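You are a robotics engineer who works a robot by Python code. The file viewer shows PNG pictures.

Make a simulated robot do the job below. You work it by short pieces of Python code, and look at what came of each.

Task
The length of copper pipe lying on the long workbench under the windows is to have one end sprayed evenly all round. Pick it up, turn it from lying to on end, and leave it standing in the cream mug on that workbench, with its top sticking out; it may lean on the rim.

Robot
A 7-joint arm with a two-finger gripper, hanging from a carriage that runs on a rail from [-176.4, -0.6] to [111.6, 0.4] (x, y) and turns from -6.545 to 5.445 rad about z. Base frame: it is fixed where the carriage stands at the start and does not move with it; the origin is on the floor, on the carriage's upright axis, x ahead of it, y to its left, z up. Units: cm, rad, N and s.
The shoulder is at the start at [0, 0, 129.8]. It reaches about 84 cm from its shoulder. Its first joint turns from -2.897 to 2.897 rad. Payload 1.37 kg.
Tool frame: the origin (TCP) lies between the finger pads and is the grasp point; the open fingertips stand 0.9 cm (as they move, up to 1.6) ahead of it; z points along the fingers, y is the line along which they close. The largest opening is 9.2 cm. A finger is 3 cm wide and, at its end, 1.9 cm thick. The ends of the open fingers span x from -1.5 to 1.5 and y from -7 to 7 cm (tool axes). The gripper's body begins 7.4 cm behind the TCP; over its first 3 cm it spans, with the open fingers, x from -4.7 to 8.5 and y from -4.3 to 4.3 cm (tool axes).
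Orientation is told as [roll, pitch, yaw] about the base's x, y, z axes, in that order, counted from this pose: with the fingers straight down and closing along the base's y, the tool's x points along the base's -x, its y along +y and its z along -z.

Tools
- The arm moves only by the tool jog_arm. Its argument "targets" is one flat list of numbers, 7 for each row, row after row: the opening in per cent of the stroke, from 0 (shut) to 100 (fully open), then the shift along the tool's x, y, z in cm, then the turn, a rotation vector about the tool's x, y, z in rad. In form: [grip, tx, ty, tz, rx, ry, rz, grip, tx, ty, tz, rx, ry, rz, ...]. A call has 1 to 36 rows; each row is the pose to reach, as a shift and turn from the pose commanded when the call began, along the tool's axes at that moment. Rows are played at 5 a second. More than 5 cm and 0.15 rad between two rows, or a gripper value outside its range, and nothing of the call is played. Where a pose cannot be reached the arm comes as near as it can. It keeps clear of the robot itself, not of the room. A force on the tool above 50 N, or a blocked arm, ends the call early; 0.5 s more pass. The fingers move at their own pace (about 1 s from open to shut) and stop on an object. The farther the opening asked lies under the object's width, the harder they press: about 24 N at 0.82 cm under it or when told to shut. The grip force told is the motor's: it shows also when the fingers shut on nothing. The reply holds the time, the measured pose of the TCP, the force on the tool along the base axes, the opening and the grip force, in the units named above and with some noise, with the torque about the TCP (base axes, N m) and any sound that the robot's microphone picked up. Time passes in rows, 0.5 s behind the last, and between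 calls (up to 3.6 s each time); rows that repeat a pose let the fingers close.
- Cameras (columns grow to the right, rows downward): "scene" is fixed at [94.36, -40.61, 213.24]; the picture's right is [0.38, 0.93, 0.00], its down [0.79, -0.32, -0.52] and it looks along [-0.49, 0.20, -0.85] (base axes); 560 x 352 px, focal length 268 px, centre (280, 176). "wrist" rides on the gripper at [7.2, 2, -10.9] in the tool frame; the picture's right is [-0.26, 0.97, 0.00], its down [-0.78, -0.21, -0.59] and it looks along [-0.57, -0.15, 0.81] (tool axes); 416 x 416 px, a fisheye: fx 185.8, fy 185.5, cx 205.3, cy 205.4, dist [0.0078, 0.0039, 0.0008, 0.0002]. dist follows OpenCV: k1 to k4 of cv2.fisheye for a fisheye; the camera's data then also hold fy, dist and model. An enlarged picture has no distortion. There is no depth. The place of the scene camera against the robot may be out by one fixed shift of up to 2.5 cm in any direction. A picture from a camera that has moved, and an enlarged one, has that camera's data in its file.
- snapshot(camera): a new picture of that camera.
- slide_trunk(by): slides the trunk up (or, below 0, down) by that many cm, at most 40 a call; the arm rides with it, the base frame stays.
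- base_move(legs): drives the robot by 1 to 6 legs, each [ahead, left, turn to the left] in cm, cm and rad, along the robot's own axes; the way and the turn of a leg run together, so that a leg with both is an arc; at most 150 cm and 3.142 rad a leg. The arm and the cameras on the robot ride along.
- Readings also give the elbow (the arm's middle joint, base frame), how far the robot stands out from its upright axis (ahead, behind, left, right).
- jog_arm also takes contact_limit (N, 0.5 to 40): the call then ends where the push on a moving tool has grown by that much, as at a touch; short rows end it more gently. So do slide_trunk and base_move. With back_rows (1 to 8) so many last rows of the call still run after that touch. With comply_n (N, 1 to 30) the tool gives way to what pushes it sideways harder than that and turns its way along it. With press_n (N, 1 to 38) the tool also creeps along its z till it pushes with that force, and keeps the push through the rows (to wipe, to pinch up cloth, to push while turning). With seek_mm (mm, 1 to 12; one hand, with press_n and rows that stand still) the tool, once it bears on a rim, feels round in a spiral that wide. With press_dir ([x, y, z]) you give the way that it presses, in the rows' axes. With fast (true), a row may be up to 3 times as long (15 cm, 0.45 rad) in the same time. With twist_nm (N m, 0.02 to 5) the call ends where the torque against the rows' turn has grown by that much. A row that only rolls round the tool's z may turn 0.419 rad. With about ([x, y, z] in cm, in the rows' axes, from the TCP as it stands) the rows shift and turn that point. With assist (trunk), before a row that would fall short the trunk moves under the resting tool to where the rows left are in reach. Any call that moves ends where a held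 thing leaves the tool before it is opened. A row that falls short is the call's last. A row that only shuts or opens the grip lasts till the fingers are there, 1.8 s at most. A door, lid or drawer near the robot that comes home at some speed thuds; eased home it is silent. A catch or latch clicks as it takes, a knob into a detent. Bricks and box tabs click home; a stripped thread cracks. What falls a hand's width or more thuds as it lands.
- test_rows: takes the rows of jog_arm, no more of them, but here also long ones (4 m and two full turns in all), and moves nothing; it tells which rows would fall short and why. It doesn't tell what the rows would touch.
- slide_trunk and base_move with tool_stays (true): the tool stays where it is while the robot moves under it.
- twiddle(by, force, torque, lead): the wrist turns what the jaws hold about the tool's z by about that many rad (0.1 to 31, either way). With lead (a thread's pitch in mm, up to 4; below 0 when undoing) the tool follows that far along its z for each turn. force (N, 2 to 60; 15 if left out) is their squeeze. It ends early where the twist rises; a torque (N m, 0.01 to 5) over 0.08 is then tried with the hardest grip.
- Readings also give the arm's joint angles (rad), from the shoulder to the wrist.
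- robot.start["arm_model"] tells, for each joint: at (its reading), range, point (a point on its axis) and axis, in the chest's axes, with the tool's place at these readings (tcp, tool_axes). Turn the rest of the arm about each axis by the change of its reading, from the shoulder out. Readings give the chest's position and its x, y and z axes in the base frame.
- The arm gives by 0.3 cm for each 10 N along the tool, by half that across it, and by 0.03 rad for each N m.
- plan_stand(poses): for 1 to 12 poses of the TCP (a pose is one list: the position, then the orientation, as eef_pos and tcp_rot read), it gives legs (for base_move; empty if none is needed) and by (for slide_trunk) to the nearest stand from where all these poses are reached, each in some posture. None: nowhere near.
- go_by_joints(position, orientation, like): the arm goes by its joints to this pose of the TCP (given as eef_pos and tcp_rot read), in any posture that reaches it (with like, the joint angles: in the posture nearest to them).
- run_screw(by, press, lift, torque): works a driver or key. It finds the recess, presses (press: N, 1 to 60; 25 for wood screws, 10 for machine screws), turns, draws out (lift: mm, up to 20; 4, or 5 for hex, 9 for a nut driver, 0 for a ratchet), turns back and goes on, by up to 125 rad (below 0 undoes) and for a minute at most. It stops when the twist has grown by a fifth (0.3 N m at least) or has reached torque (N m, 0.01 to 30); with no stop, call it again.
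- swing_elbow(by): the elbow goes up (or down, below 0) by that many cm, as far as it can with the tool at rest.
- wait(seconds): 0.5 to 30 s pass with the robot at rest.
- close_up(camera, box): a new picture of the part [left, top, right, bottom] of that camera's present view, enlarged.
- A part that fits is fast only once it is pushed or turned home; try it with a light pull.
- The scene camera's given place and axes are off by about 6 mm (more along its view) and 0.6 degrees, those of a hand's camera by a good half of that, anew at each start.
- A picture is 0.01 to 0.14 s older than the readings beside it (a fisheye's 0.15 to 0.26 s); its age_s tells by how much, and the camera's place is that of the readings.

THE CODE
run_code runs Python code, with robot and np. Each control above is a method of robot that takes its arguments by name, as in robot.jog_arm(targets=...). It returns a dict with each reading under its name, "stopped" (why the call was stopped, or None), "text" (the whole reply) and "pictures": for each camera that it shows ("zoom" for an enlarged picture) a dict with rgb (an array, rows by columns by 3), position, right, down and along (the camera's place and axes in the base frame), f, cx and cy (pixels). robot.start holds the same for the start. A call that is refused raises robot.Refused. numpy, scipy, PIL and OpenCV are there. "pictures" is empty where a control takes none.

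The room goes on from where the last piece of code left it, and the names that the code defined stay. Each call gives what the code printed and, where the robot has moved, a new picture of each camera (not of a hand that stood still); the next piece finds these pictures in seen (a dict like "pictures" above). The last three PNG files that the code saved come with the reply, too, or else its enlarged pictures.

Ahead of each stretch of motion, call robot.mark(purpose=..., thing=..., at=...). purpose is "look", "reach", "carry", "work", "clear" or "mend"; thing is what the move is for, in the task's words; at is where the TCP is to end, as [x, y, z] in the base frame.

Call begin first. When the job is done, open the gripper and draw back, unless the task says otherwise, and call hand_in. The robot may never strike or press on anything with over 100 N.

Request:
begin()

```text
The code runs in /workdir/runs/start0.
time_s: 0.0
eef_pos: [0.65, -38.45, 100.06]
tcp_rot: [0.001, -0.001, -0.001]
ft_force: [0.1, -0.8, -0.2]
moment: [-0.01, 0.03, 0.01]
width: 9.18
finger_force: 0.1
joint angles: [1.396, -0.367, 1.583, 0.794, 0.0, -2.011, -1.396]
elbow: [1.68, -9.84, 113.31]
trunk travel left (down, up): [-49.6, 16.4]
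robot x, y, heading: [-0.46, -0.31, -0.002]
stands out: [32.0, 9.4, 12.5, 45.7]
chest position: [-0.0, 0.07, 129.77]
chest axes: [[1.0, 0.0, 0.0], [0.0, 1.0, 0.0], [0.0, 0.0, 1.0]]
at 0 s; pictures: scene, wrist
```

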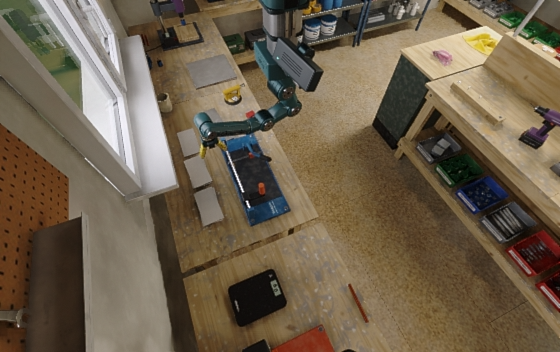

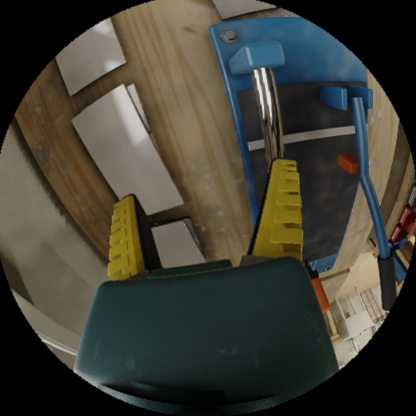

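```python
import json
from PIL import Image
print({k:(v if k!='pictures' else None) for k,v in robot.start.items()})
p=robot.start['pictures']['scene']
print({k:v for k,v in p.items() if k!='rgb'})
p=robot.start['pictures']['wrist']
print({k:v for k,v in p.items() if k!='rgb'})
def zoom(cam,box,name):
    r=robot.close_up(camera=cam,box=box)
    z=r['pictures']['zoom']
    Image.fromarray(z['rgb']).save(name+'.png')
    print(name,z['rgb'].shape,{k:v for k,v in z.items() if k!='rgb'})
    return z
zA=zoom('scene',[100,0,380,176],'a')
zB=zoom('scene',[140,176,420,352],'b')
zC=zoom('scene',[325,275,395,330],'c')
```

```text
{'stopped': None, 'text': 'time_s: 0.0\neef_pos: [0.65, -38.45, 100.06]\ntcp_rot: [0.001, -0.001, -0.001]\nft_force: [0.1, -0.8, -0.2]\nmoment: [-0.01, 0.03, 0.01]\nwidth: 9.18\nfinger_force: 0.1\njoint angles: [1.396, -0.367, 1.583, 0.794, 0.0, -2.011, -1.396]\nelbow: [1.68, -9.84, 113.31]\ntrunk travel left (down, up): [-49.6, 16.4]\nrobot x, y, heading: [-0.46, -0.31, -0.002]\nstands out: [32.0, 9.4, 12.5, 45.7]\nchest position: [-0.0, 0.07, 129.77]\nchest axes: [[1.0, 0.0, 0.0], [0.0, 1.0, 0.0], [0.0, 0.0, 1.0]]', 'time_s': 0.0, 'eef_pos': [0.65, -38.45, 100.06], 'tcp_rot': [0.001, -0.001, -0.001], 'ft_force': [0.1, -0.8, -0.2], 'moment': [-0.01, 0.03, 0.01], 'width': 9.18, 'finger_force': 0.1, 'joint angles': [1.396, -0.367, 1.583, 0.794, 0.0, -2.011, -1.396], 'elbow': [1.68, -9.84, 113.31], 'trunk travel left (down, up)': [-49.6, 16.4], 'robot x, y, heading': [-0.46, -0.31, -0.002], 'stands out': [32.0, 9.4, 12.5, 45.7], 'chest position': [-0.0, 0.07, 129.77], 'chest axes': [[1.0, 0.0, 0.0], [0.0, 1.0, 0.0], [0.0, 0.0, 1.0]], 'pictures': None, 'arm_model': {'at': [1.39591, -0.36617, 1.58284, 0.79325, 0.0, -2.0101, -1.39591], 'range': [[-2.86234,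 2.86234], [-1.15192, 2.16421], [-0.45379, 1.65806], [0.03491, 2.56563], [-2.86234, 2.86234], [-2.00713, 2.00713], [-3.00197, 3.00197]], 'point': [[0.0, 0.0, 9.83], [0.0, 0.0, 0.0], [-0.97, 5.5, -14.55], [1.78, -10.1, -16.67], [3.51, -19.87, -15.88], [0.68, -38.58, -7.46], [0.68, -38.58, -14.46]], 'axis': [[0.0, 0.0, -1.0], [-0.9847, -0.174, 0.0], [-0.9847, -0.174, 0.0], [-0.9847, -0.174, 0.0], [0.1575, -0.8913, 0.4252], [-0.9847, -0.174, 0.0], [0.0, 0.0001, -1.0]], 'slides': [False, False, False, False, False, False, False], 'tcp': [0.68, -38.57, -29.76], 'tool_axes': [[-1.0, 0.0, 0.0], [0.0, 1.0, 0.0001], [0.0, 0.0001, -1.0]]}}
{'position': array([ 94.36, -40.61, 213.24]), 'right': array([0.3768, 0.9263, 0.    ]), 'down': array([ 0.7891, -0.321 , -0.5237]), 'along': array([-0.4851,  0.1973, -0.8519]), 'f': 267.8, 'cx': 280.0, 'cy': 176.0, 'age_s': 0.026}
{'position': array([ -6.67, -36.61, 110.98]), 'right': array([ 2.622e-01,  9.651e-01, -2.000e-04]), 'down': array([ 0.7797, -0.2116,  0.5892]), 'along': array([ 0.5686, -0.1547, -0.8079]), 'f': 185.8, 'cx': 205.3, 'cy': 205.4, 'fy': 185.5, 'dist': array([0.0078, 0.0039, 0.0008, 0.0002]), 'model': 'fisheye', 'age_s': 0.244}
a (352, 560, 3) {'position': array([ 94.36, -40.61, 213.24]), 'right': array([0.3768, 0.9263, 0.    ]), 'down': array([ 0.7891, -0.321 , -0.5237]), 'along': array([-0.4851,  0.1973, -0.8519]), 'f': 535.6, 'cx': 360.0, 'cy': 352.0, 'age_s': 0.026}
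b (352, 560, 3) {'position': array([ 94.36, -40.61, 213.24]), 'right': array([0.3768, 0.9263, 0.    ]), 'down': array([ 0.7891, -0.321 , -0.5237]), 'along': array([-0.4851,  0.1973, -0.8519]), 'f': 535.6, 'cx': 280.0, 'cy': 0.0, 'age_s': 0.026}
c (352, 560, 3) {'position': array([ 94.36, -40.61, 213.24]), 'right': array([0.3768, 0.9263, 0.    ]), 'down': array([ 0.7891, -0.321 , -0.5237]), 'along': array([-0.4851,  0.1973, -0.8519]), 'f': 1713.9, 'cx': -232.0, 'cy': -633.6, 'age_s': 0.026}
at 0 s; pictures: a.png, b.png, c.png
```

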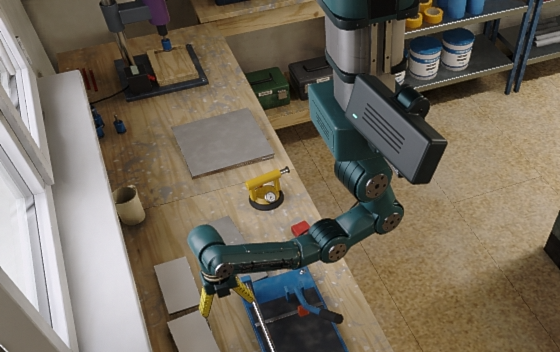

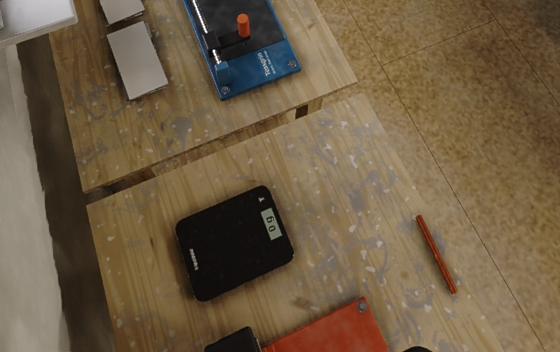

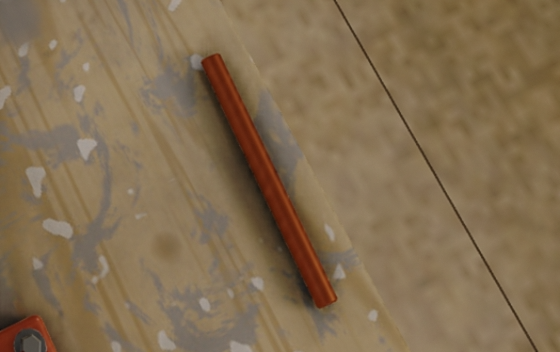

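```python
zD=zoom('scene',[135,80,205,124],'a')
zE=zoom('scene',[120,0,230,70],'b')
zF=zoom('scene',[230,290,380,352],'c')
```

```text
a (352, 560, 3) {'position': array([ 94.36, -40.61, 213.24]), 'right': array([0.3768, 0.9263, 0.    ]), 'down': array([ 0.7891, -0.321 , -0.5237]), 'along': array([-0.4851,  0.1973, -0.8519]), 'f': 2142.4, 'cx': 1160.0, 'cy': 768.0, 'age_s': 0.026}
b (352, 560, 3) {'position': array([ 94.36, -40.61, 213.24]), 'right': array([0.3768, 0.9263, 0.    ]), 'down': array([ 0.7891, -0.321 , -0.5237]), 'along': array([-0.4851,  0.1973, -0.8519]), 'f': 1346.6, 'cx': 808.0, 'cy': 885.0, 'age_s': 0.026}
c (352, 560, 3) {'position': array([ 94.36, -40.61, 213.24]), 'right': array([0.3768, 0.9263, 0.    ]), 'down': array([ 0.7891, -0.321 , -0.5237]), 'along': array([-0.4851,  0.1973, -0.8519]), 'f': 999.8, 'cx': 186.7, 'cy': -305.1, 'age_s': 0.026}
at 0 s; pictures: a.png, b.png, c.png
```

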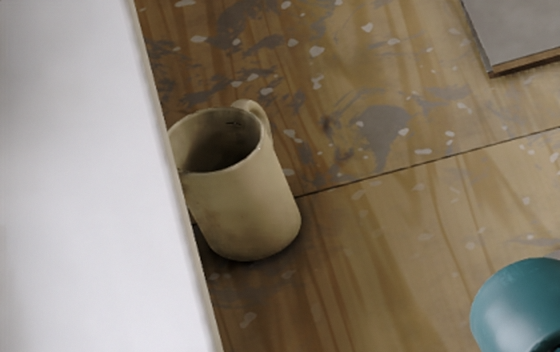

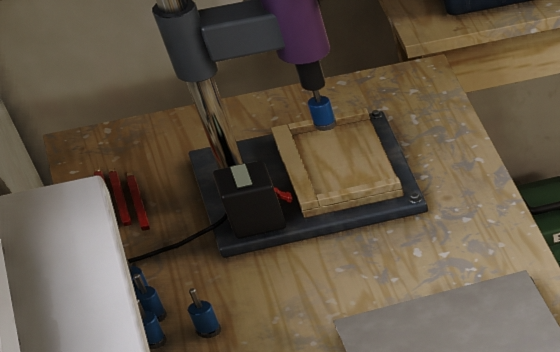

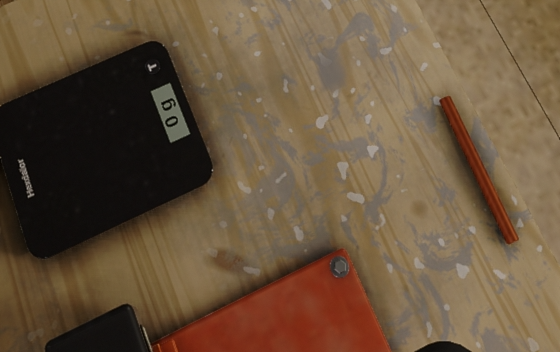

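```python
import cv2
def ray(p,u,v):
    if p.get('model')=='fisheye':
        K=np.array([[p['f'],0,p['cx']],[0,p['fy'],p['cy']],[0,0,1]])
        xy=cv2.fisheye.undistortPoints(np.array([[[u,v]]],float),K,np.array(p['dist']))[0,0]
    else:
        xy=np.array([(u-p['cx'])/p['f'],(v-p['cy'])/p.get('fy',p['f'])])
    d=xy[0]*np.array(p['right'])+xy[1]*np.array(p['down'])+np.array(p['along'])
    return np.array(p['position'],float),d/np.linalg.norm(d)
def onz(p,u,v,z):
    o,d=ray(p,u,v); return o+d*(z-o[2])/d[2]
def tri(*rays):
    A=np.zeros((3,3));b=np.zeros(3)
    for o,d in rays:
        M=np.eye(3)-np.outer(d,d);A+=M;b+=M@o
    x=np.linalg.solve(A,b)
    return x,[round(float(np.linalg.norm(np.cross(x-o,d))),2) for o,d in rays]
def proj(p,X):
    X=np.atleast_2d(X)-np.array(p['position'])
    c=np.stack([X@p['right'],X@p['down'],X@p['along']],1)
    if p.get('model')=='fisheye':
        r=np.hypot(c[:,0],c[:,1]);th=np.arctan2(r,c[:,2]);k=p['dist']
        td=th*(1+k[0]*th**2+k[1]*th**4+k[2]*th**6+k[3]*th**8)
        return np.stack([p['cx']+p['f']*td*c[:,0]/r,p['cy']+p['fy']*td*c[:,1]/r],1)
    return np.stack([p['cx']+p['f']*c[:,0]/c[:,2],p['cy']+p['f']*c[:,1]/c[:,2]],1)
def big(z,name,s=2):
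    im=Image.fromarray(z['rgb']);im.resize((im.width*s,im.height*s),Image.BICUBIC).save(name+'.png')
np.set_printoptions(precision=3,suppress=True)
zW=zoom('wrist',[50,0,290,240],'a');big(zW,'a')
zG=zoom('scene',[170,140,310,228],'b');big(zG,'b')
```

```text
a (416, 416, 3) {'position': array([ -6.67, -36.61, 110.98]), 'right': array([ 0.262,  0.965, -0.   ]), 'down': array([ 0.78 , -0.212,  0.589]), 'along': array([ 0.569, -0.155, -0.808]), 'f': 97.0, 'cx': 207.8, 'cy': 207.8, 'age_s': 0.244}
b (352, 560, 3) {'position': array([ 94.36, -40.61, 213.24]), 'right': array([0.377, 0.926, 0.   ]), 'down': array([ 0.789, -0.321, -0.524]), 'along': array([-0.485,  0.197, -0.852]), 'f': 1071.2, 'cx': 440.0, 'cy': 144.0, 'age_s': 0.026}
at 0 s; pictures: a.png, b.png
```

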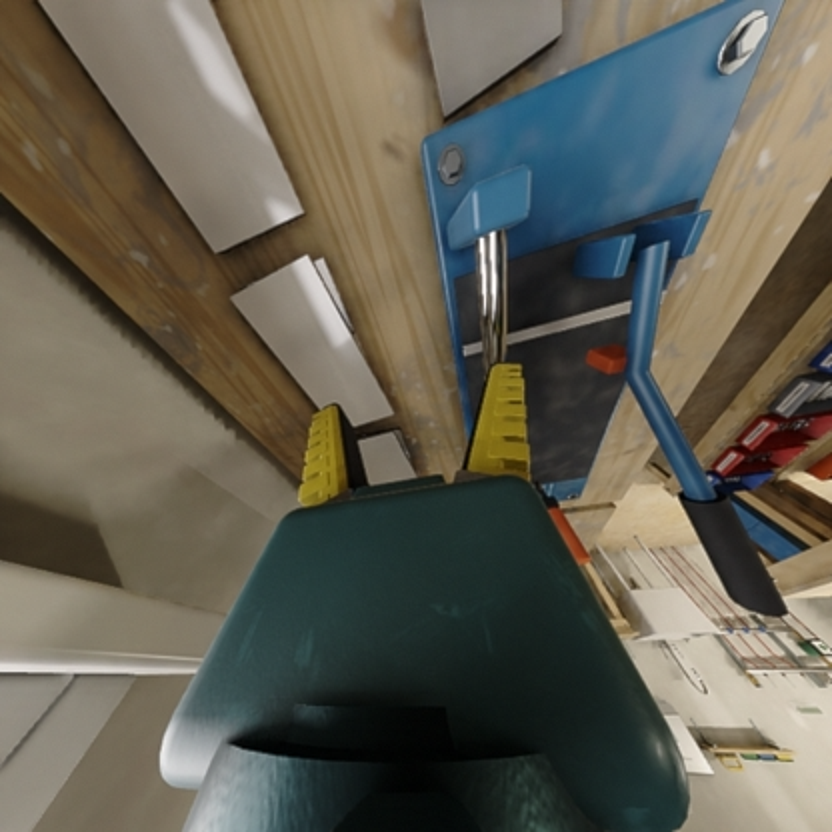

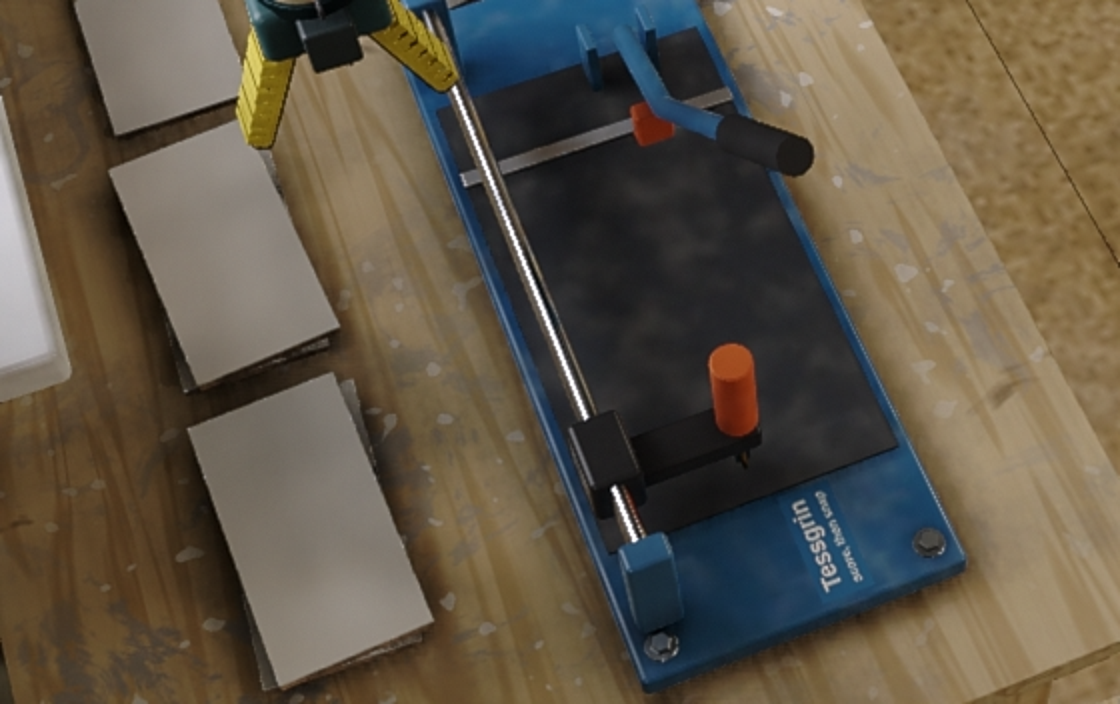

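```python
pairs=[((231,298),(110,171)),((393,415),(340,328)),((217,253),(115,135)),((358,441),(189,429)),((394,432),(333,373)),((464,350),(462,180))]
for a,b in pairs:
    print(tri(ray(zW,a[0]/2,a[1]/2),ray(zG,b[0]/2,b[1]/2)))
S=robot.start['pictures']['scene']
print('tips',proj(zG,np.array([[0.65,-38.45-5.5,99.2],[0.65,-38.45+5.5,99.2]]))*2)
for z in (76,78,80,82,84):
    a=onz(zC,211,57,z+0.8);b=onz(zC,327,304,z+0.8)
    print(z,a,b,np.linalg.norm(a-b),'w',np.linalg.norm(onz(zC,315,306,z+.8)-onz(zC,337,297,z+.8)))
    print('  mug bottom',onz(zD,254,225,z),'top',onz(zD,215,141,z+11))
```

```text
(array([-10.379, -59.213,  83.205]), [0.07, 0.07])
(array([ 10.472, -46.053,  84.957]), [0.86, 0.86])
(array([-14.682, -58.396,  81.733]), [0.1, 0.1])
(array([ 14.853, -56.275,  84.298]), [2.31, 2.31])
(array([ 13.937, -47.234,  85.098]), [1.03, 1.03])
(array([  2.354, -34.207,  86.679]), [1.39, 1.39])
tips [[300.387  89.507]
 [460.583  40.007]]
76 [85.407 -1.154 76.8  ] [102.687  -1.8    76.8  ] 17.292108090623426 w 1.7251280966513503
  mug bottom [-66.787 -62.186  76.   ] top [-65.058 -61.813  87.   ]
78 [85.538 -1.732 78.8  ] [102.565  -2.369  78.8  ] 17.03863245165211 w 1.6998403790223309
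  mug bottom [-64.439 -61.872  78.   ] top [-62.532 -61.477  89.   ]
80 [85.67 -2.31 80.8 ] [102.443  -2.938  80.8  ] 16.785156812680796 w 1.6745526613933186
  mug bottom [-62.091 -61.557  80.   ] top [-60.007 -61.141  91.   ]
82 [85.801 -2.889 82.8  ] [102.321  -3.507  82.8  ] 16.53168117370948 w 1.649264943764307
  mug bottom [-59.742 -61.243  82.   ] top [-57.481 -60.805  93.   ]
84 [85.932 -3.467 84.8  ] [102.199  -4.075  84.8  ] 16.27820553473815 w 1.6239772261352945
  mug bottom [-57.394 -60.929  84.   ] top [-54.955 -60.469  95.   ]
at 0 s; pictures: none, as the robot has not moved
```

```python
zS=zoom('wrist',[0,260,130,390],'a');big(zS,'a')
zT=zoom('scene',[90,20,250,220],'b');big(zT,'b')
zH=zoom('scene',[175,105,265,162],'c');big(zH,'c')
```

```text
a (416, 416, 3) {'position': array([ -6.67, -36.61, 110.98]), 'right': array([ 0.262,  0.965, -0.   ]), 'down': array([ 0.78 , -0.212,  0.589]), 'along': array([ 0.569, -0.155, -0.808]), 'f': 228.2, 'cx': 489.1, 'cy': -73.4, 'age_s': 0.244}
b (352, 560, 3) {'position': array([ 94.36, -40.61, 213.24]), 'right': array([0.377, 0.926, 0.   ]), 'down': array([ 0.789, -0.321, -0.524]), 'along': array([-0.485,  0.197, -0.852]), 'f': 471.3, 'cx': 473.6, 'cy': 274.6, 'age_s': 0.026}
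c (352, 560, 3) {'position': array([ 94.36, -40.61, 213.24]), 'right': array([0.377, 0.926, 0.   ]), 'down': array([ 0.789, -0.321, -0.524]), 'along': array([-0.485,  0.197, -0.852]), 'f': 1653.8, 'cx': 650.5, 'cy': 438.5, 'age_s': 0.026}
at 0 s; pictures: a.png, b.png, c.png
```

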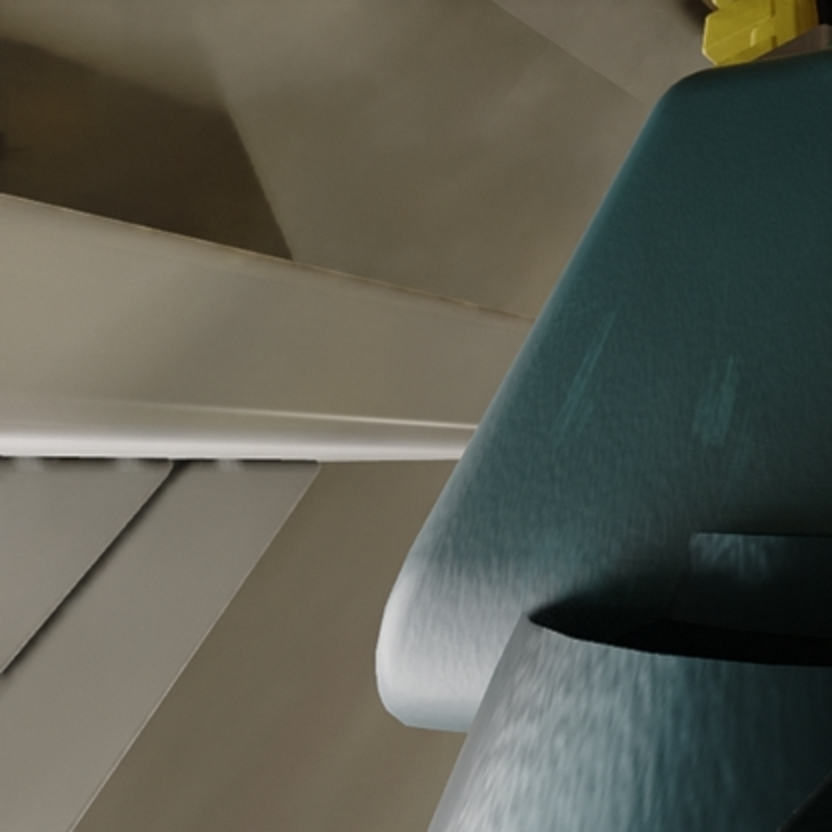

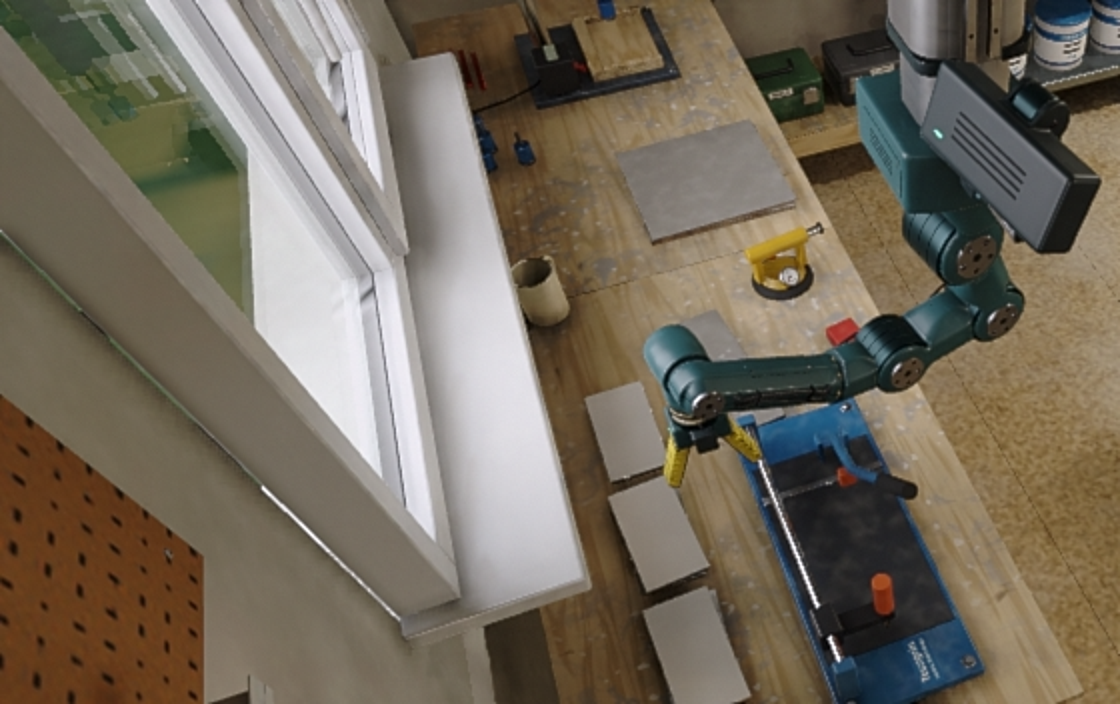

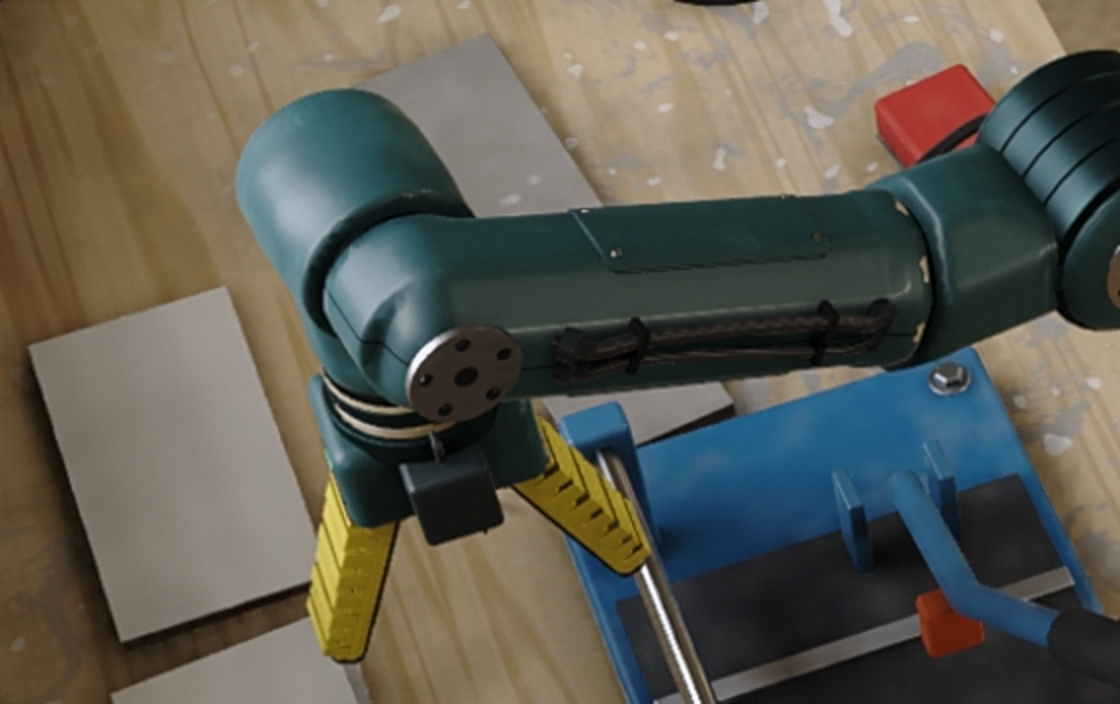

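```python
from scipy.spatial.transform import Rotation as Rot
from scipy.optimize import least_squares
def adj(p,c):
    q=dict(p);R=Rot.from_rotvec(c[3:6]).as_matrix()
    q['position']=np.array(p['position'])+c[:3]
    for k in('right','down','along'):q[k]=R@np.array(p[k])
    return q
# wrist(zW) <-> scene pairs
P=[(zW,(231,298),zG,(110,171)),(zW,(393,415),zG,(340,328)),(zW,(217,253),zH,(122,642)),(zW,(394,432),zG,(333,373)),(zW,(464,350),zG,(462,180)),(zW,(744,38),zH,(950,373)),(zW,(562,35),zH,(732,405)),(zW,(695,200),zH,(1020,475))]
known=[([0.65,-38.45-5.7,99.6],zH,(345,652)),([0.65,-38.45+5.7,99.6],zH,(634,562))]
def res(c):
    r=[]
    for a,ua,b,ub in P:
        o1,d1=ray(a,ua[0]/2,ua[1]/2);o2,d2=ray(adj(b,c),ub[0]/2,ub[1]/2)
        n=np.cross(d1,d2);n/=np.linalg.norm(n);r.append((o1-o2)@n/0.3)
    for X,b,ub in known:
        o,d=ray(adj(b,c),ub[0]/2,ub[1]/2);r+=list(np.cross(np.array(X)-o,d)/0.6)
    r+=list(c[:3]/1.5)+list(c[3:]/0.008)
    return np.array(r)
s=least_squares(res,np.zeros(6));cS=s.x;print(cS,res(cS))
for a,ua,b,ub in P: print(tri(ray(a,ua[0]/2,ua[1]/2),ray(adj(b,cS),ub[0]/2,ub[1]/2)))
def yz(r1,r2):
    (o1,d1),(o2,d2)=r1,r2
    t=np.linalg.solve(np.array([d1[1:],-d2[1:]]).T,o2[1:]-o1[1:]);return o1+t[0]*d1,o2+t[1]*d2
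for w in [(0,456),(460,460),(200,408),(475,425)]:
    for sc in [(455,58),(586,580)]:
        print(w,sc,yz(ray(zS,w[0]/2,w[1]/2),ray(adj(zT,cS),sc[0]/2,sc[1]/2)))
for z in (80,81,82):
    a=onz(adj(zC,cS),211,57,z+0.8);b=onz(adj(zC,cS),327,304,z+0.8)
    print(z,a,b,np.linalg.norm(a-b))
    print('  mug bottom',onz(adj(zD,cS),252,225,z),'top',onz(adj(zD,cS),215,141,z+11),onz(adj(zD,cS),215,141,z+10), np.linalg.norm(onz(adj(zD,cS),166,150,z+10)-onz(adj(zD,cS),265,130,z+10)))
```

```text
[-2.063  1.62  -0.125  0.003  0.002 -0.006] [ 0.162 -0.584  0.371  0.679  0.159 -0.609  0.332 -0.826 -0.961 -1.54
  0.846  0.59  -1.639 -0.566 -1.375  1.08  -0.083  0.321  0.247 -0.8  ]
(array([ -9.852, -56.115,  86.962]), [0.02, 0.02])
(array([  9.171, -44.397,  87.046]), [0.09, 0.09])
(array([-13.475, -55.141,  86.069]), [0.06, 0.06])
(array([ 12.468, -45.572,  87.005]), [0.1, 0.1])
(array([  1.601, -33.114,  88.49 ]), [0.02, 0.02])
(array([-12.765, -13.965,  87.668]), [0.09, 0.09])
(array([-16.213, -24.244,  86.325]), [0.05, 0.05])
(array([ -5.464, -12.983,  87.616]), [0.12, 0.12])
(0, 456) (455, 58) (array([  2.444, -58.617, 110.723]), array([-101.966,  -58.617,  110.723]))
(0, 456) (586, 580) (array([  2.229, -58.099, 110.729]), array([ 20.779, -58.099, 110.729]))
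(460, 460) (455, 58) (array([ 12.13 , -58.635, 110.63 ]), array([-102.14 ,  -58.635,  110.63 ]))
(460, 460) (586, 580) (array([ 11.687, -58.115, 110.639]), array([ 20.716, -58.115, 110.639]))
(200, 408) (455, 58) (array([  4.84 , -58.756, 109.997]), array([-103.342,  -58.756,  109.997]))
(200, 408) (586, 580) (array([  4.567, -58.231, 110.02 ]), array([ 20.284, -58.231, 110.02 ]))
(475, 425) (455, 58) (array([ 12.09 , -58.767, 109.942]), array([-103.446,  -58.767,  109.942]))
(475, 425) (586, 580) (array([ 11.644, -58.241, 109.967]), array([ 20.246, -58.241, 109.967]))
80 [83.592 -0.298 80.8  ] [100.358  -1.042  80.8  ] 16.78229311905652
  mug bottom [-64.769 -58.773  80.   ] top [-62.603 -58.239  91.   ] [-63.871 -58.397  90.   ] 7.970441489648363
81 [83.658 -0.59  81.8  ] [100.297  -1.329  81.8  ] 16.65545725050424
  mug bottom [-63.589 -58.624  81.   ] top [-61.334 -58.082  92.   ] [-62.603 -58.239  91.   ] 7.90570170286388
82 [83.723 -0.882 82.8  ] [100.236  -1.616  82.8  ] 16.52862138195195
  mug bottom [-62.409 -58.476  82.   ] top [-60.066 -57.924  93.   ] [-61.334 -58.082  92.   ] 7.840961916079389
at 0 s; pictures: none, as the robot has not moved
```

```python
print('lever end',tri(ray(zW,762/2,605/2),ray(adj(zG,cS),795/2,155/2)))
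print('post',tri(ray(zW,527/2,168/2),ray(adj(zH,cS),615/2,403/2)))
print('orange',tri(ray(zW,582/2,562/2),ray(adj(zG,cS),731/2,362/2)))
print('sill bottom',onz(zS,0,97,107.3),onz(zS,265,160,107.3))
print('suction base',onz(adj(zT,cS),783/2,278/2,86),'top',onz(adj(zT,cS),750/2,252/2,95),onz(adj(zT,cS),820/2,228/2,95))
R0=np.diag([-1.,1,-1])
def R_of(rpy): return Rot.from_euler('xyz',rpy).as_matrix()@R0
def rpy_of(R): return Rot.from_matrix(R@R0).as_euler('xyz')
def Rzx(z,x):
    z=np.array(z,float);z/=np.linalg.norm(z);x=np.array(x,float);x-=z*(x@z);x/=np.linalg.norm(x)
    return np.stack([x,np.cross(z,x),z],1)
al=np.radians(30)
Rg=Rzx([-np.sin(al),0,-np.cos(al)],[-1,0,0])
Rm=Rzx([0,-np.cos(.2),-np.sin(.2)],[0,0,-1])
print(rpy_of(Rg),rpy_of(Rm))
print(robot.plan_stand(poses=[[97.5,-2.5,87.6]+list(rpy_of(Rg)),[97.5,-2.5,100]+list(rpy_of(Rg))])['text'])
print(robot.plan_stand(poses=[[-58,-54,99]+list(rpy_of(Rm)),[-58,-50,111]+list(rpy_of(Rm))])['text'])
def row(p0,Ra,p,R,g): return [float(g)]+list(Ra.T@(np.array(p)-p0))+list(Rot.from_matrix(Ra.T@R).as_rotvec())
p0=np.array(robot.start['eef_pos']);Ra=R_of(robot.start['tcp_rot'])
for dx in (58,64,70):
  for dz in (6,12):
    rows=row(p0,Ra,[(97.5-dx)*.75,-27,100],Rot.from_rotvec([0,al/3,0]).as_matrix()@Ra,50)+row(p0,Ra,[97.5-dx,-2.5,97-dz],Rg,50)+row(p0,Ra,[97.5-dx,-2.5,87.6-dz],Rg,50)
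    print(dx,dz,robot.test_rows(targets=rows)['text'])
```

```text
lever end (array([ 21.442, -15.103, 107.42 ]), [0.19, 0.19])
post (array([ -9.217, -30.449,  96.852]), [0.1, 0.1])
orange (array([ 29.992, -22.809, 101.376]), [0.18, 0.18])
sill bottom [ -0.774 -60.454 107.3  ] [ 13.223 -60.277 107.3  ]
suction base [-49.172 -14.439  86.   ] top [-47.979 -19.729  95.   ] [-49.324  -5.817  95.   ]
[0.    0.524 0.   ] [ 0.    -1.371 -1.571]
legs: [[67.19, 0.21, 0.0]]
by: 10.0
legs: [[-30.31, -0.1, 0.0]]
by: 0.0
58 6 would fall short: row 1 (row 1: joint 3, 6 at its end (1 is at the shoulder); short by 21.3 cm and 0.122 rad; another posture of the arm reaches the last pose; with assist the robot looks for a place from which the rows are in reach)
58 12 would fall short: row 1 (row 1: joint 3, 6 at its end (1 is at the shoulder); short by 21.3 cm and 0.122 rad; the last pose is in reach with the trunk moved by -10.0 cm; with assist the robot looks for a place from which the rows are in reach)
64 6 would fall short: row 1, 2 (row 1: joint 3, 6 at its end (1 is at the shoulder); short by 20.3 cm and 0.14 rad; another posture of the arm reaches the last pose; with assist the robot looks for a place from which the rows are in reach)
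64 12 would fall short: row 1, 2 (row 1: joint 3, 6 at its end (1 is at the shoulder); short by 20.3 cm and 0.14 rad; another posture of the arm reaches the last pose; with assist the robot looks for a place from which the rows are in reach)
70 6 would fall short: row 1, 2, 3 (row 1: joint 3, 6 at its end (1 is at the shoulder); short by 17.3 cm and 0.14 rad; another posture of the arm reaches the last pose; with assist the robot looks for a place from which the rows are in reach)
70 12 would fall short: row 1, 2 (row 1: joint 3, 6 at its end (1 is at the shoulder); short by 17.3 cm and 0.14 rad; another posture of the arm reaches the last pose; with assist the robot looks for a place from which the rows are in reach)
at 0 s; pictures: scene, wrist
```

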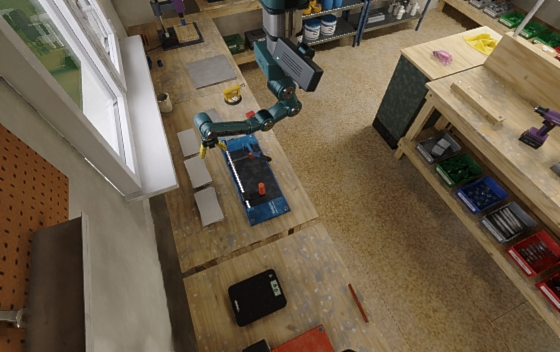

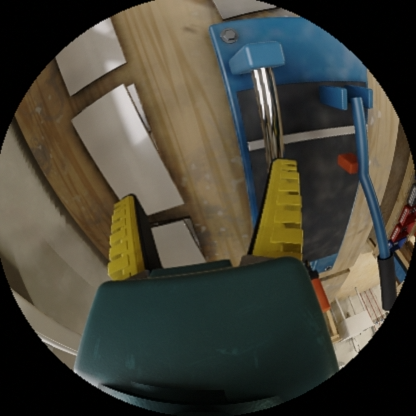

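```python
M=robot.start['arm_model'];q0=np.array(M['at']);rng=np.array(M['range'])
def fk(q):
    R=np.eye(3);t=np.zeros(3);pts=[]
    for i in range(7):
        a=np.array(M['axis'][i]);a=a/np.linalg.norm(a);c=np.array(M['point'][i])
        pts.append(R@c+t)
        Ri=Rot.from_rotvec(a*(q[i]-q0[i])).as_matrix()
        t=R@(c-Ri@c)+t;R=R@Ri
    return R@np.array(M['tcp'])+t,R@np.array(M['tool_axes']).T,np.array(pts)
def ik(p,R,chest,qs,mid=0.0):
    def f(q):
        a,B,_=fk(q)
        m=np.minimum(q-rng[:,0],rng[:,1]-q)
        return np.r_[a+chest-p,30*Rot.from_matrix(B@R.T).as_rotvec(),0.05*(q-qs),0.5*np.maximum(0,0.3-m)]
    s=least_squares(f,np.clip(qs,rng[:,0]+1e-3,rng[:,1]-1e-3),bounds=(rng[:,0],rng[:,1]))
    return s.x,np.linalg.norm(s.fun[:6])
for a in (20,25,30):
  al=np.radians(a);Rg=Rzx([-np.sin(al),0,-np.cos(al)],[-1,0,0])
  for dx in (55,61,67,73):
    for dz in (6,10,14):
        q,e=ik(np.array([97.5,-2.5,87.6]),Rg,np.array([dx,0,129.8+dz]),np.r_[0,q0[1:6],0])
        q2,e2=ik(np.array([99,-2.5,97]),Rg,np.array([dx,0,129.8+dz]),q)
        print(a,dx,dz,q,round(e,2),q2[[1,2,3,5]],round(e2,2),fk(q)[2][3]+[dx,0,129.8+dz])
```

```text
20 55 6 [-0.071  0.424  0.65   0.322  0.025 -1.744  0.071] 0.0 [ 0.408  0.923  0.254 -1.933] 0.0 [ 76.726   1.533 117.234]
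20 55 10 [-0.071  0.555  0.394  0.334  0.024 -1.631  0.068] 0.0 [ 0.444  0.773  0.285 -1.85 ] 0.0 [ 77.874   1.615 120.327]
20 55 14 [-0.071  0.94  -0.194  0.335  0.024 -1.428  0.063] 0.09 [ 0.517  0.575  0.32  -1.76 ] 0.0 [ 80.674   1.818 125.529]
20 61 6 [-0.08  -0.001  1.112  0.314  0.028 -1.773  0.081] 0.0 [ 0.004  1.36   0.248 -1.96 ] 0.0 [ 76.45    1.239 116.428]
20 61 10 [-0.08   0.082  0.883  0.395  0.028 -1.707  0.079] 0.0 [ 0.027  1.23   0.276 -1.881] 0.0 [ 77.025   1.285 118.263]
20 61 14 [-0.08   0.199  0.69   0.353  0.027 -1.591  0.076] 0.0 [ 0.074  1.074  0.304 -1.8  ] 0.0 [ 78.339   1.391 121.423]
20 67 6 [-0.093 -0.378  1.394  0.422  0.033 -1.786  0.094] 0.0 [-0.389  1.593  0.455 -2.007] 0.0 [ 76.307   0.864 116.078]
20 67 10 [-0.093 -0.294  1.208  0.45   0.032 -1.712  0.092] 0.0 [-0.356  1.466  0.47  -1.928] 0.0 [ 76.935   0.923 118.146]
20 67 14 [-0.093 -0.187  0.999  0.473  0.032 -1.633  0.089] 0.0 [-0.309  1.405  0.36  -1.804] 0.0 [ 77.774   1.001 120.305]
20 73 6 [-0.111 -0.698  1.415  0.78   0.039 -1.845  0.115] 0.0 [-0.764  1.658  0.787 -2.007] 1.28 [ 75.86    0.313 114.414]
20 73 10 [-0.111 -0.631  1.362  0.641  0.038 -1.72   0.11 ] 0.0 [-0.68   1.481  0.849 -1.998] 0.0 [ 76.809   0.418 117.952]
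20 73 14 [-0.111 -0.518  1.187  0.621  0.038 -1.638  0.106] 0.0 [-0.641  1.43   0.742 -1.879] 0.0 [ 77.669   0.514 120.204]
25 55 6 [-0.068  0.61   0.422  0.309  0.029 -1.776  0.068] 0.0 [ 0.553  0.751  0.237 -1.975] 0.0 [ 79.054   1.638 118.033]
25 55 10 [-0.068  0.881 -0.031  0.332  0.029 -1.618  0.063] 0.0 [ 0.608  0.573  0.271 -1.887] 0.0 [ 80.995   1.771 122.234]
25 55 14 [-0.072  0.959 -0.219  0.346  0.028 -1.489  0.064] 1.62 [ 0.725  0.313  0.309 -1.783] 0.0 [ 80.787   1.853 125.688]
25 61 6 [-0.077  0.131  0.974  0.292  0.034 -1.833  0.079] 0.0 [ 0.129  1.255  0.188 -2.007] 0.0 [ 78.489   1.347 116.484]
25 61 10 [-0.077  0.225  0.761  0.322  0.033 -1.744  0.076] 0.0 [ 0.154  1.098  0.253 -1.94 ] 0.0 [ 79.364   1.415 118.931]
25 61 14 [-0.077  0.372  0.494  0.334  0.033 -1.635  0.072] 0.0 [ 0.209  0.93   0.283 -1.857] 0.0 [ 80.738   1.521 121.834]
25 67 6 [-0.089 -0.254  1.348  0.297  0.039 -1.826  0.09 ] 0.0 [-0.263  1.622  0.213 -2.007] 0.01 [ 78.504   1.02  116.681]
25 67 10 [-0.089 -0.17   1.161  0.323  0.038 -1.749  0.087] 0.0 [-0.237  1.45   0.306 -1.953] 0.0 [ 79.274   1.088 118.825]
25 67 14 [-0.089 -0.059  0.9    0.412  0.038 -1.688  0.085] 0.0 [-0.183  1.323  0.284 -1.859] 0.0 [ 79.991   1.152 120.46 ]
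25 73 6 [-0.105 -0.605  1.436  0.619  0.046 -1.885  0.109] 0.0 [-0.636  1.658  0.582 -2.007] 2.47 [ 77.987   0.519 115.061]
25 73 10 [-0.105 -0.527  1.378  0.47   0.045 -1.755  0.103] 0.0 [-0.609  1.567  0.614 -2.007] 0.0 [ 79.158   0.642 118.683]
25 73 14 [-0.105 -0.405  1.127  0.546  0.045 -1.702  0.101] 0.0 [-0.546  1.451  0.575 -1.914] 0.0 [ 79.76    0.705 120.092]
30 55 6 [-0.066  0.923  0.005  0.312  0.034 -1.763  0.064] 0.0 [ 0.721  0.537  0.222 -2.003] 0.0 [ 81.952   1.776 119.858]
30 55 10 [-0.069  1.017 -0.219  0.347  0.033 -1.639  0.063] 1.41 [ 0.826  0.291  0.261 -1.9  ] 0.0 [ 81.799   1.849 123.22 ]
30 55 14 [-0.073  0.963 -0.22   0.347  0.032 -1.55   0.065] 3.16 [ 1.104 -0.215  0.343 -1.748] 0.36 [ 80.848   1.886 125.777]
30 61 6 [-0.074  0.273  0.815  0.273  0.039 -1.883  0.076] 0.0 [ 0.274  1.178  0.035 -2.007] 0.1 [ 80.573   1.452 116.652]
30 61 10 [-0.074  0.39   0.567  0.306  0.038 -1.786  0.072] 0.0 [ 0.285  0.95   0.233 -1.991] 0.0 [ 81.639   1.532 119.277]
30 61 14 [-0.074  0.61   0.189  0.333  0.037 -1.654  0.067] 0.0 [ 0.354  0.762  0.266 -1.904] 0.0 [ 83.486   1.67  122.667]
30 67 6 [-0.085 -0.128  1.228  0.272  0.045 -1.893  0.088] 0.0 [-0.133  1.594  0.035 -2.007] 0.4 [ 80.434   1.141 116.381]
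30 67 10 [-0.085 -0.039  1.029  0.3    0.044 -1.812  0.084] 0.0 [-0.114  1.361  0.234 -2.003] 0.0 [ 81.291   1.214 118.604]
30 67 14 [-0.085  0.082  0.79   0.33   0.043 -1.724  0.08 ] 0.0 [-0.058  1.2    0.26  -1.923] 0.0 [ 82.418   1.31  120.925]
30 73 6 [-0.099 -0.5    1.456  0.431  0.053 -1.908  0.104] 0.0 [-0.426  1.658  0.263 -2.007] 3.12 [ 80.252   0.719 115.996]
30 73 10 [-0.099 -0.405  1.359  0.312  0.051 -1.786  0.097] 0.0 [-0.504  1.628  0.362 -2.007] 0.01 [ 81.551   0.849 119.313]
30 73 14 [-0.099 -0.29   1.139  0.345  0.05  -1.715  0.093] 0.0 [-0.437  1.476  0.369 -1.929] 0.0 [ 82.505   0.944 121.189]
at 0 s; pictures: none, as the robot has not moved
```

```python
robot.mark(purpose='reach',thing='copper pipe',at=[97.5,-2.5,87.6])
r=robot.slide_trunk(by=14);print(r['text'])
if not r['stopped']:
    r=robot.base_move(legs=[[63,0.2,0]]);print(r['text'])
```

```text
time_s: 2.3
eef_pos: [0.65, -38.47, 113.91]
tcp_rot: [0.001, -0.001, -0.001]
ft_force: [0.1, 0.3, -0.3]
moment: [-0.01, 0.0, -0.01]
width: 9.18
finger_force: 0.1
joint angles: [1.396, -0.368, 1.595, 0.782, 0.0, -2.009, -1.396]
elbow: [1.64, -10.13, 126.99]
trunk travel left (down, up): [-63.6, 2.4]
robot x, y, heading: [-0.46, -0.31, -0.002]
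stands out: [32.0, 9.4, 12.6, 45.7]
chest position: [0.03, -0.0, 143.49]
chest axes: [[1.0, 0.0, 0.0], [0.0, 1.0, 0.0], [0.0, 0.0, 1.0]]
time_s: 5.8
eef_pos: [62.54, -38.4, 114.03]
tcp_rot: [-0.003, -0.001, 0.006]
ft_force: [-0.4, 0.9, -1.1]
moment: [0.04, 0.02, 0.01]
width: 9.18
finger_force: 0.1
joint angles: [1.396, -0.367, 1.595, 0.782, 0.0, -2.011, -1.396]
elbow: [63.58, -9.75, 126.92]
trunk travel left (down, up): [-63.4, 2.6]
robot x, y, heading: [61.92, 0.17, 0.003]
stands out: [32.0, 9.4, 12.6, 45.7]
chest position: [61.74, 0.18, 143.65]
chest axes: [[1.0, 0.0029, -0.0001], [-0.0029, 1.0, 0.0], [0.0001, 0.0, 1.0]]
at 6 s; pictures: scene, wrist
```

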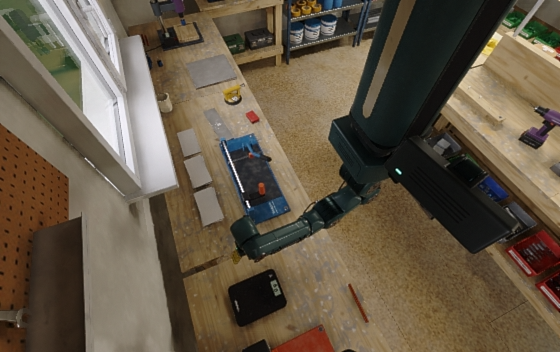

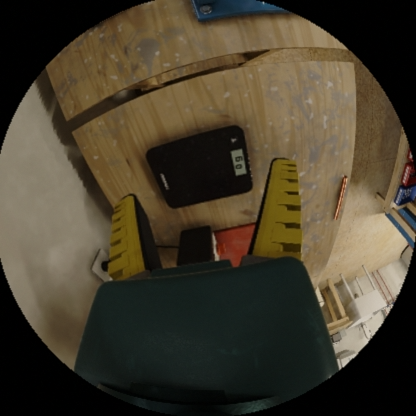

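```python
W1=seen['wrist']
z1=zoom('wrist',[305,162,377,234],'a');big(z1,'a')
z2=zoom('wrist',[270,190,380,300],'b');big(z2,'b')
z3=zoom('wrist',[135,115,285,265],'c');big(z3,'c')
```

```text
a (416, 416, 3) {'position': array([ 55.22, -36.55, 124.78]), 'right': array([0.259, 0.966, 0.001]), 'down': array([ 0.781, -0.21 ,  0.589]), 'along': array([ 0.569, -0.152, -0.808]), 'f': 559.7, 'cx': -332.1, 'cy': 241.2, 'age_s': 0.224}
b (416, 416, 3) {'position': array([ 55.22, -36.55, 124.78]), 'right': array([0.259, 0.966, 0.001]), 'down': array([ 0.781, -0.21 ,  0.589]), 'along': array([ 0.569, -0.152, -0.808]), 'f': 351.5, 'cx': -127.8, 'cy': 81.2, 'age_s': 0.224}
c (416, 416, 3) {'position': array([ 55.22, -36.55, 124.78]), 'right': array([0.259, 0.966, 0.001]), 'down': array([ 0.781, -0.21 ,  0.589]), 'along': array([ 0.569, -0.152, -0.808]), 'f': 446.6, 'cx': 193.1, 'cy': 255.0, 'age_s': 0.224}
at 6 s; pictures: a.png, b.png, c.png
```

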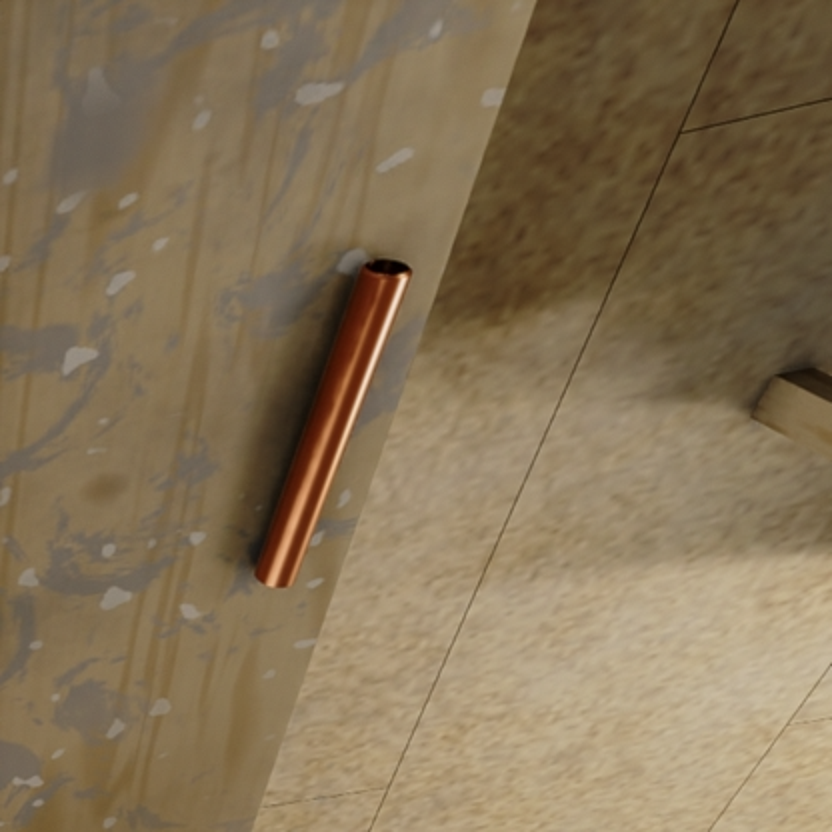

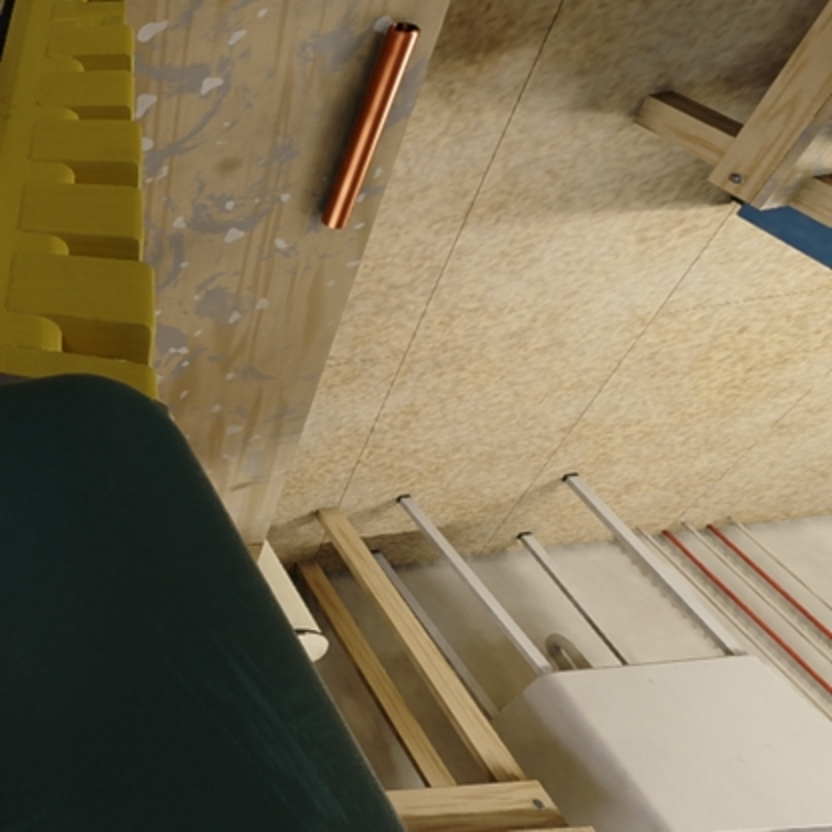

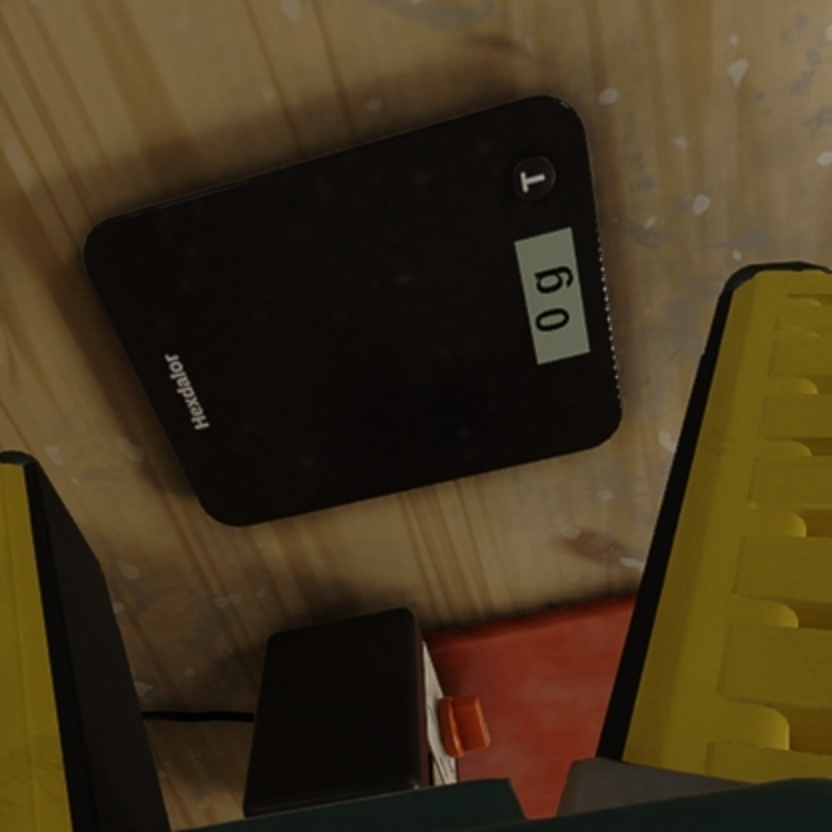

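```python
P+=[(z1,(80,358),zC,(172,296)),(z1,(117,597),zC,(332,682)),(z1,(197,538),zC,(514,568)),(z1,(345,497),zC,(658,464)),(z1,(121,281),zC,(158,184)),(z3,(533,180),zF,(304,136)),(z3,(538,364),zF,(336,288)),(z3,(701,204),zB,(620,422))]
s=least_squares(res,np.zeros(6),loss='soft_l1');cS=s.x;print(cS,res(cS))
for a,ua,b,ub in P: print(tri(ray(a,ua[0]/2,ua[1]/2),ray(adj(b,cS),ub[0]/2,ub[1]/2)))
A=tri(ray(z1,387/2,267/2),ray(adj(zC,cS),211,58));B=tri(ray(z1,275/2,579/2),ray(adj(zC,cS),327,303));print(A,B,np.linalg.norm(A[0]-B[0]))
for z in (90,100,110,120,130): 
    X=onz(adj(zF,cS),463,350,z);print(X,proj(W1,X))
print('roll',onz(z2,131,272,86),onz(z2,160,322,88))
```

```text
[-1.965  1.501 -0.129  0.001  0.002 -0.01 ] [ 0.124 -0.523  0.309  0.782  0.185 -0.269  0.457 -0.48   0.097  8.968
 -0.182 -0.136 -0.265 -0.335  0.374 -4.878 -0.935 -1.597  0.827  0.616
 -1.779 -0.598 -1.31   1.    -0.086  0.104  0.265 -1.265]
(array([ -9.843, -56.076,  87.002]), [0.02, 0.02])
(array([  9.196, -44.42 ,  87.007]), [0.08, 0.08])
(array([-13.453, -55.09 ,  86.125]), [0.05, 0.05])
(array([ 12.494, -45.6  ,  86.971]), [0.12, 0.12])
(array([  1.635, -33.104,  88.398]), [0.03, 0.03])
(array([-12.77 , -13.852,  87.494]), [0.04, 0.04])
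(array([-16.294, -24.139,  86.083]), [0.07, 0.07])
(array([ -5.428, -12.895,  87.468]), [0.07, 0.07])
(array([ 85.829, -12.531,  83.941]), [0.01, 0.01])
(array([ 97.466, -12.582,  86.981]), [1.35, 1.35])
(array([97.59 , -6.014, 83.907]), [0.03, 0.03])
(array([96.786,  0.117, 83.869]), [0.02, 0.02])
(array([ 82.475, -11.32 ,  83.952]), [0.04, 0.04])
(array([ 67.442, -33.291,  85.941]), [0.05, 0.05])
(array([ 76.055, -34.595,  85.934]), [0.06, 0.06])
(array([ 73.007, -23.914,  78.673]), [0.73, 0.73])
(array([84.128, -1.776, 84.569]), [0.01, 0.01]) (array([100.31 ,  -2.62 ,  84.795]), [0.08, 0.08]) 16.205522442654708
[106.405 -14.121  90.   ] [[310.631 249.914]]
[105.267 -16.151 100.   ] [[316.769 274.233]]
[104.129 -18.18  110.   ] [[322.915 304.332]]
[102.991 -20.21  120.   ] [[328.178 340.618]]
[101.853 -22.24  130.   ] [[331.292 382.368]]
roll [149.235  -1.173  86.   ] [174.922   8.486  88.   ]
at 6 s; pictures: none, as the robot has not moved
```

```python
del P[15];del P[9]
s=least_squares(res,np.zeros(6));cS=s.x;print(cS)
z4=zoom('scene',[315,315,375,352],'a');big(z4,'a')
z5=zoom('wrist',[290,255,370,335],'b');big(z5,'b')
z6=zoom('wrist',[300,305,360,365],'c');big(z6,'c')
for z in (90,95,100,105,110,120,130): 
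    X=onz(adj(zF,cS),463,350,z);print(X,proj(z5,X)*2)
```

```text
[-1.738  1.367  0.074  0.002  0.003 -0.01 ]
a (352, 560, 3) {'position': array([ 94.36, -40.61, 213.24]), 'right': array([0.377, 0.926, 0.   ]), 'down': array([ 0.789, -0.321, -0.524]), 'along': array([-0.485,  0.197, -0.852]), 'f': 2499.4, 'cx': -326.7, 'cy': -1290.7, 'age_s': 0.04}
b (416, 416, 3) {'position': array([ 55.22, -36.55, 124.78]), 'right': array([0.259, 0.966, 0.001]), 'down': array([ 0.781, -0.21 ,  0.589]), 'along': array([ 0.569, -0.152, -0.808]), 'f': 386.3, 'cx': -194.1, 'cy': -89.4, 'age_s': 0.224}
c (416, 416, 3) {'position': array([ 55.22, -36.55, 124.78]), 'right': array([0.259, 0.966, 0.001]), 'down': array([ 0.781, -0.21 ,  0.589]), 'along': array([ 0.569, -0.152, -0.808]), 'f': 273.6, 'cx': -170.9, 'cy': -170.9, 'age_s': 0.224}
[106.603 -14.071  90.   ] [[113.166  34.89 ]]
[106.036 -15.092  95.   ] [[138.11   95.173]]
[105.469 -16.112 100.   ] [[167.668 166.61 ]]
[104.902 -17.133 105.   ] [[203.252 252.611]]
[104.335 -18.154 110.   ] [[246.915 358.136]]
[103.202 -20.195 120.   ] [[372.712 662.165]]
[102.068 -22.236 130.   ] [[ 603.128 1219.04 ]]
at 6 s; pictures: a.png, b.png, c.png
```

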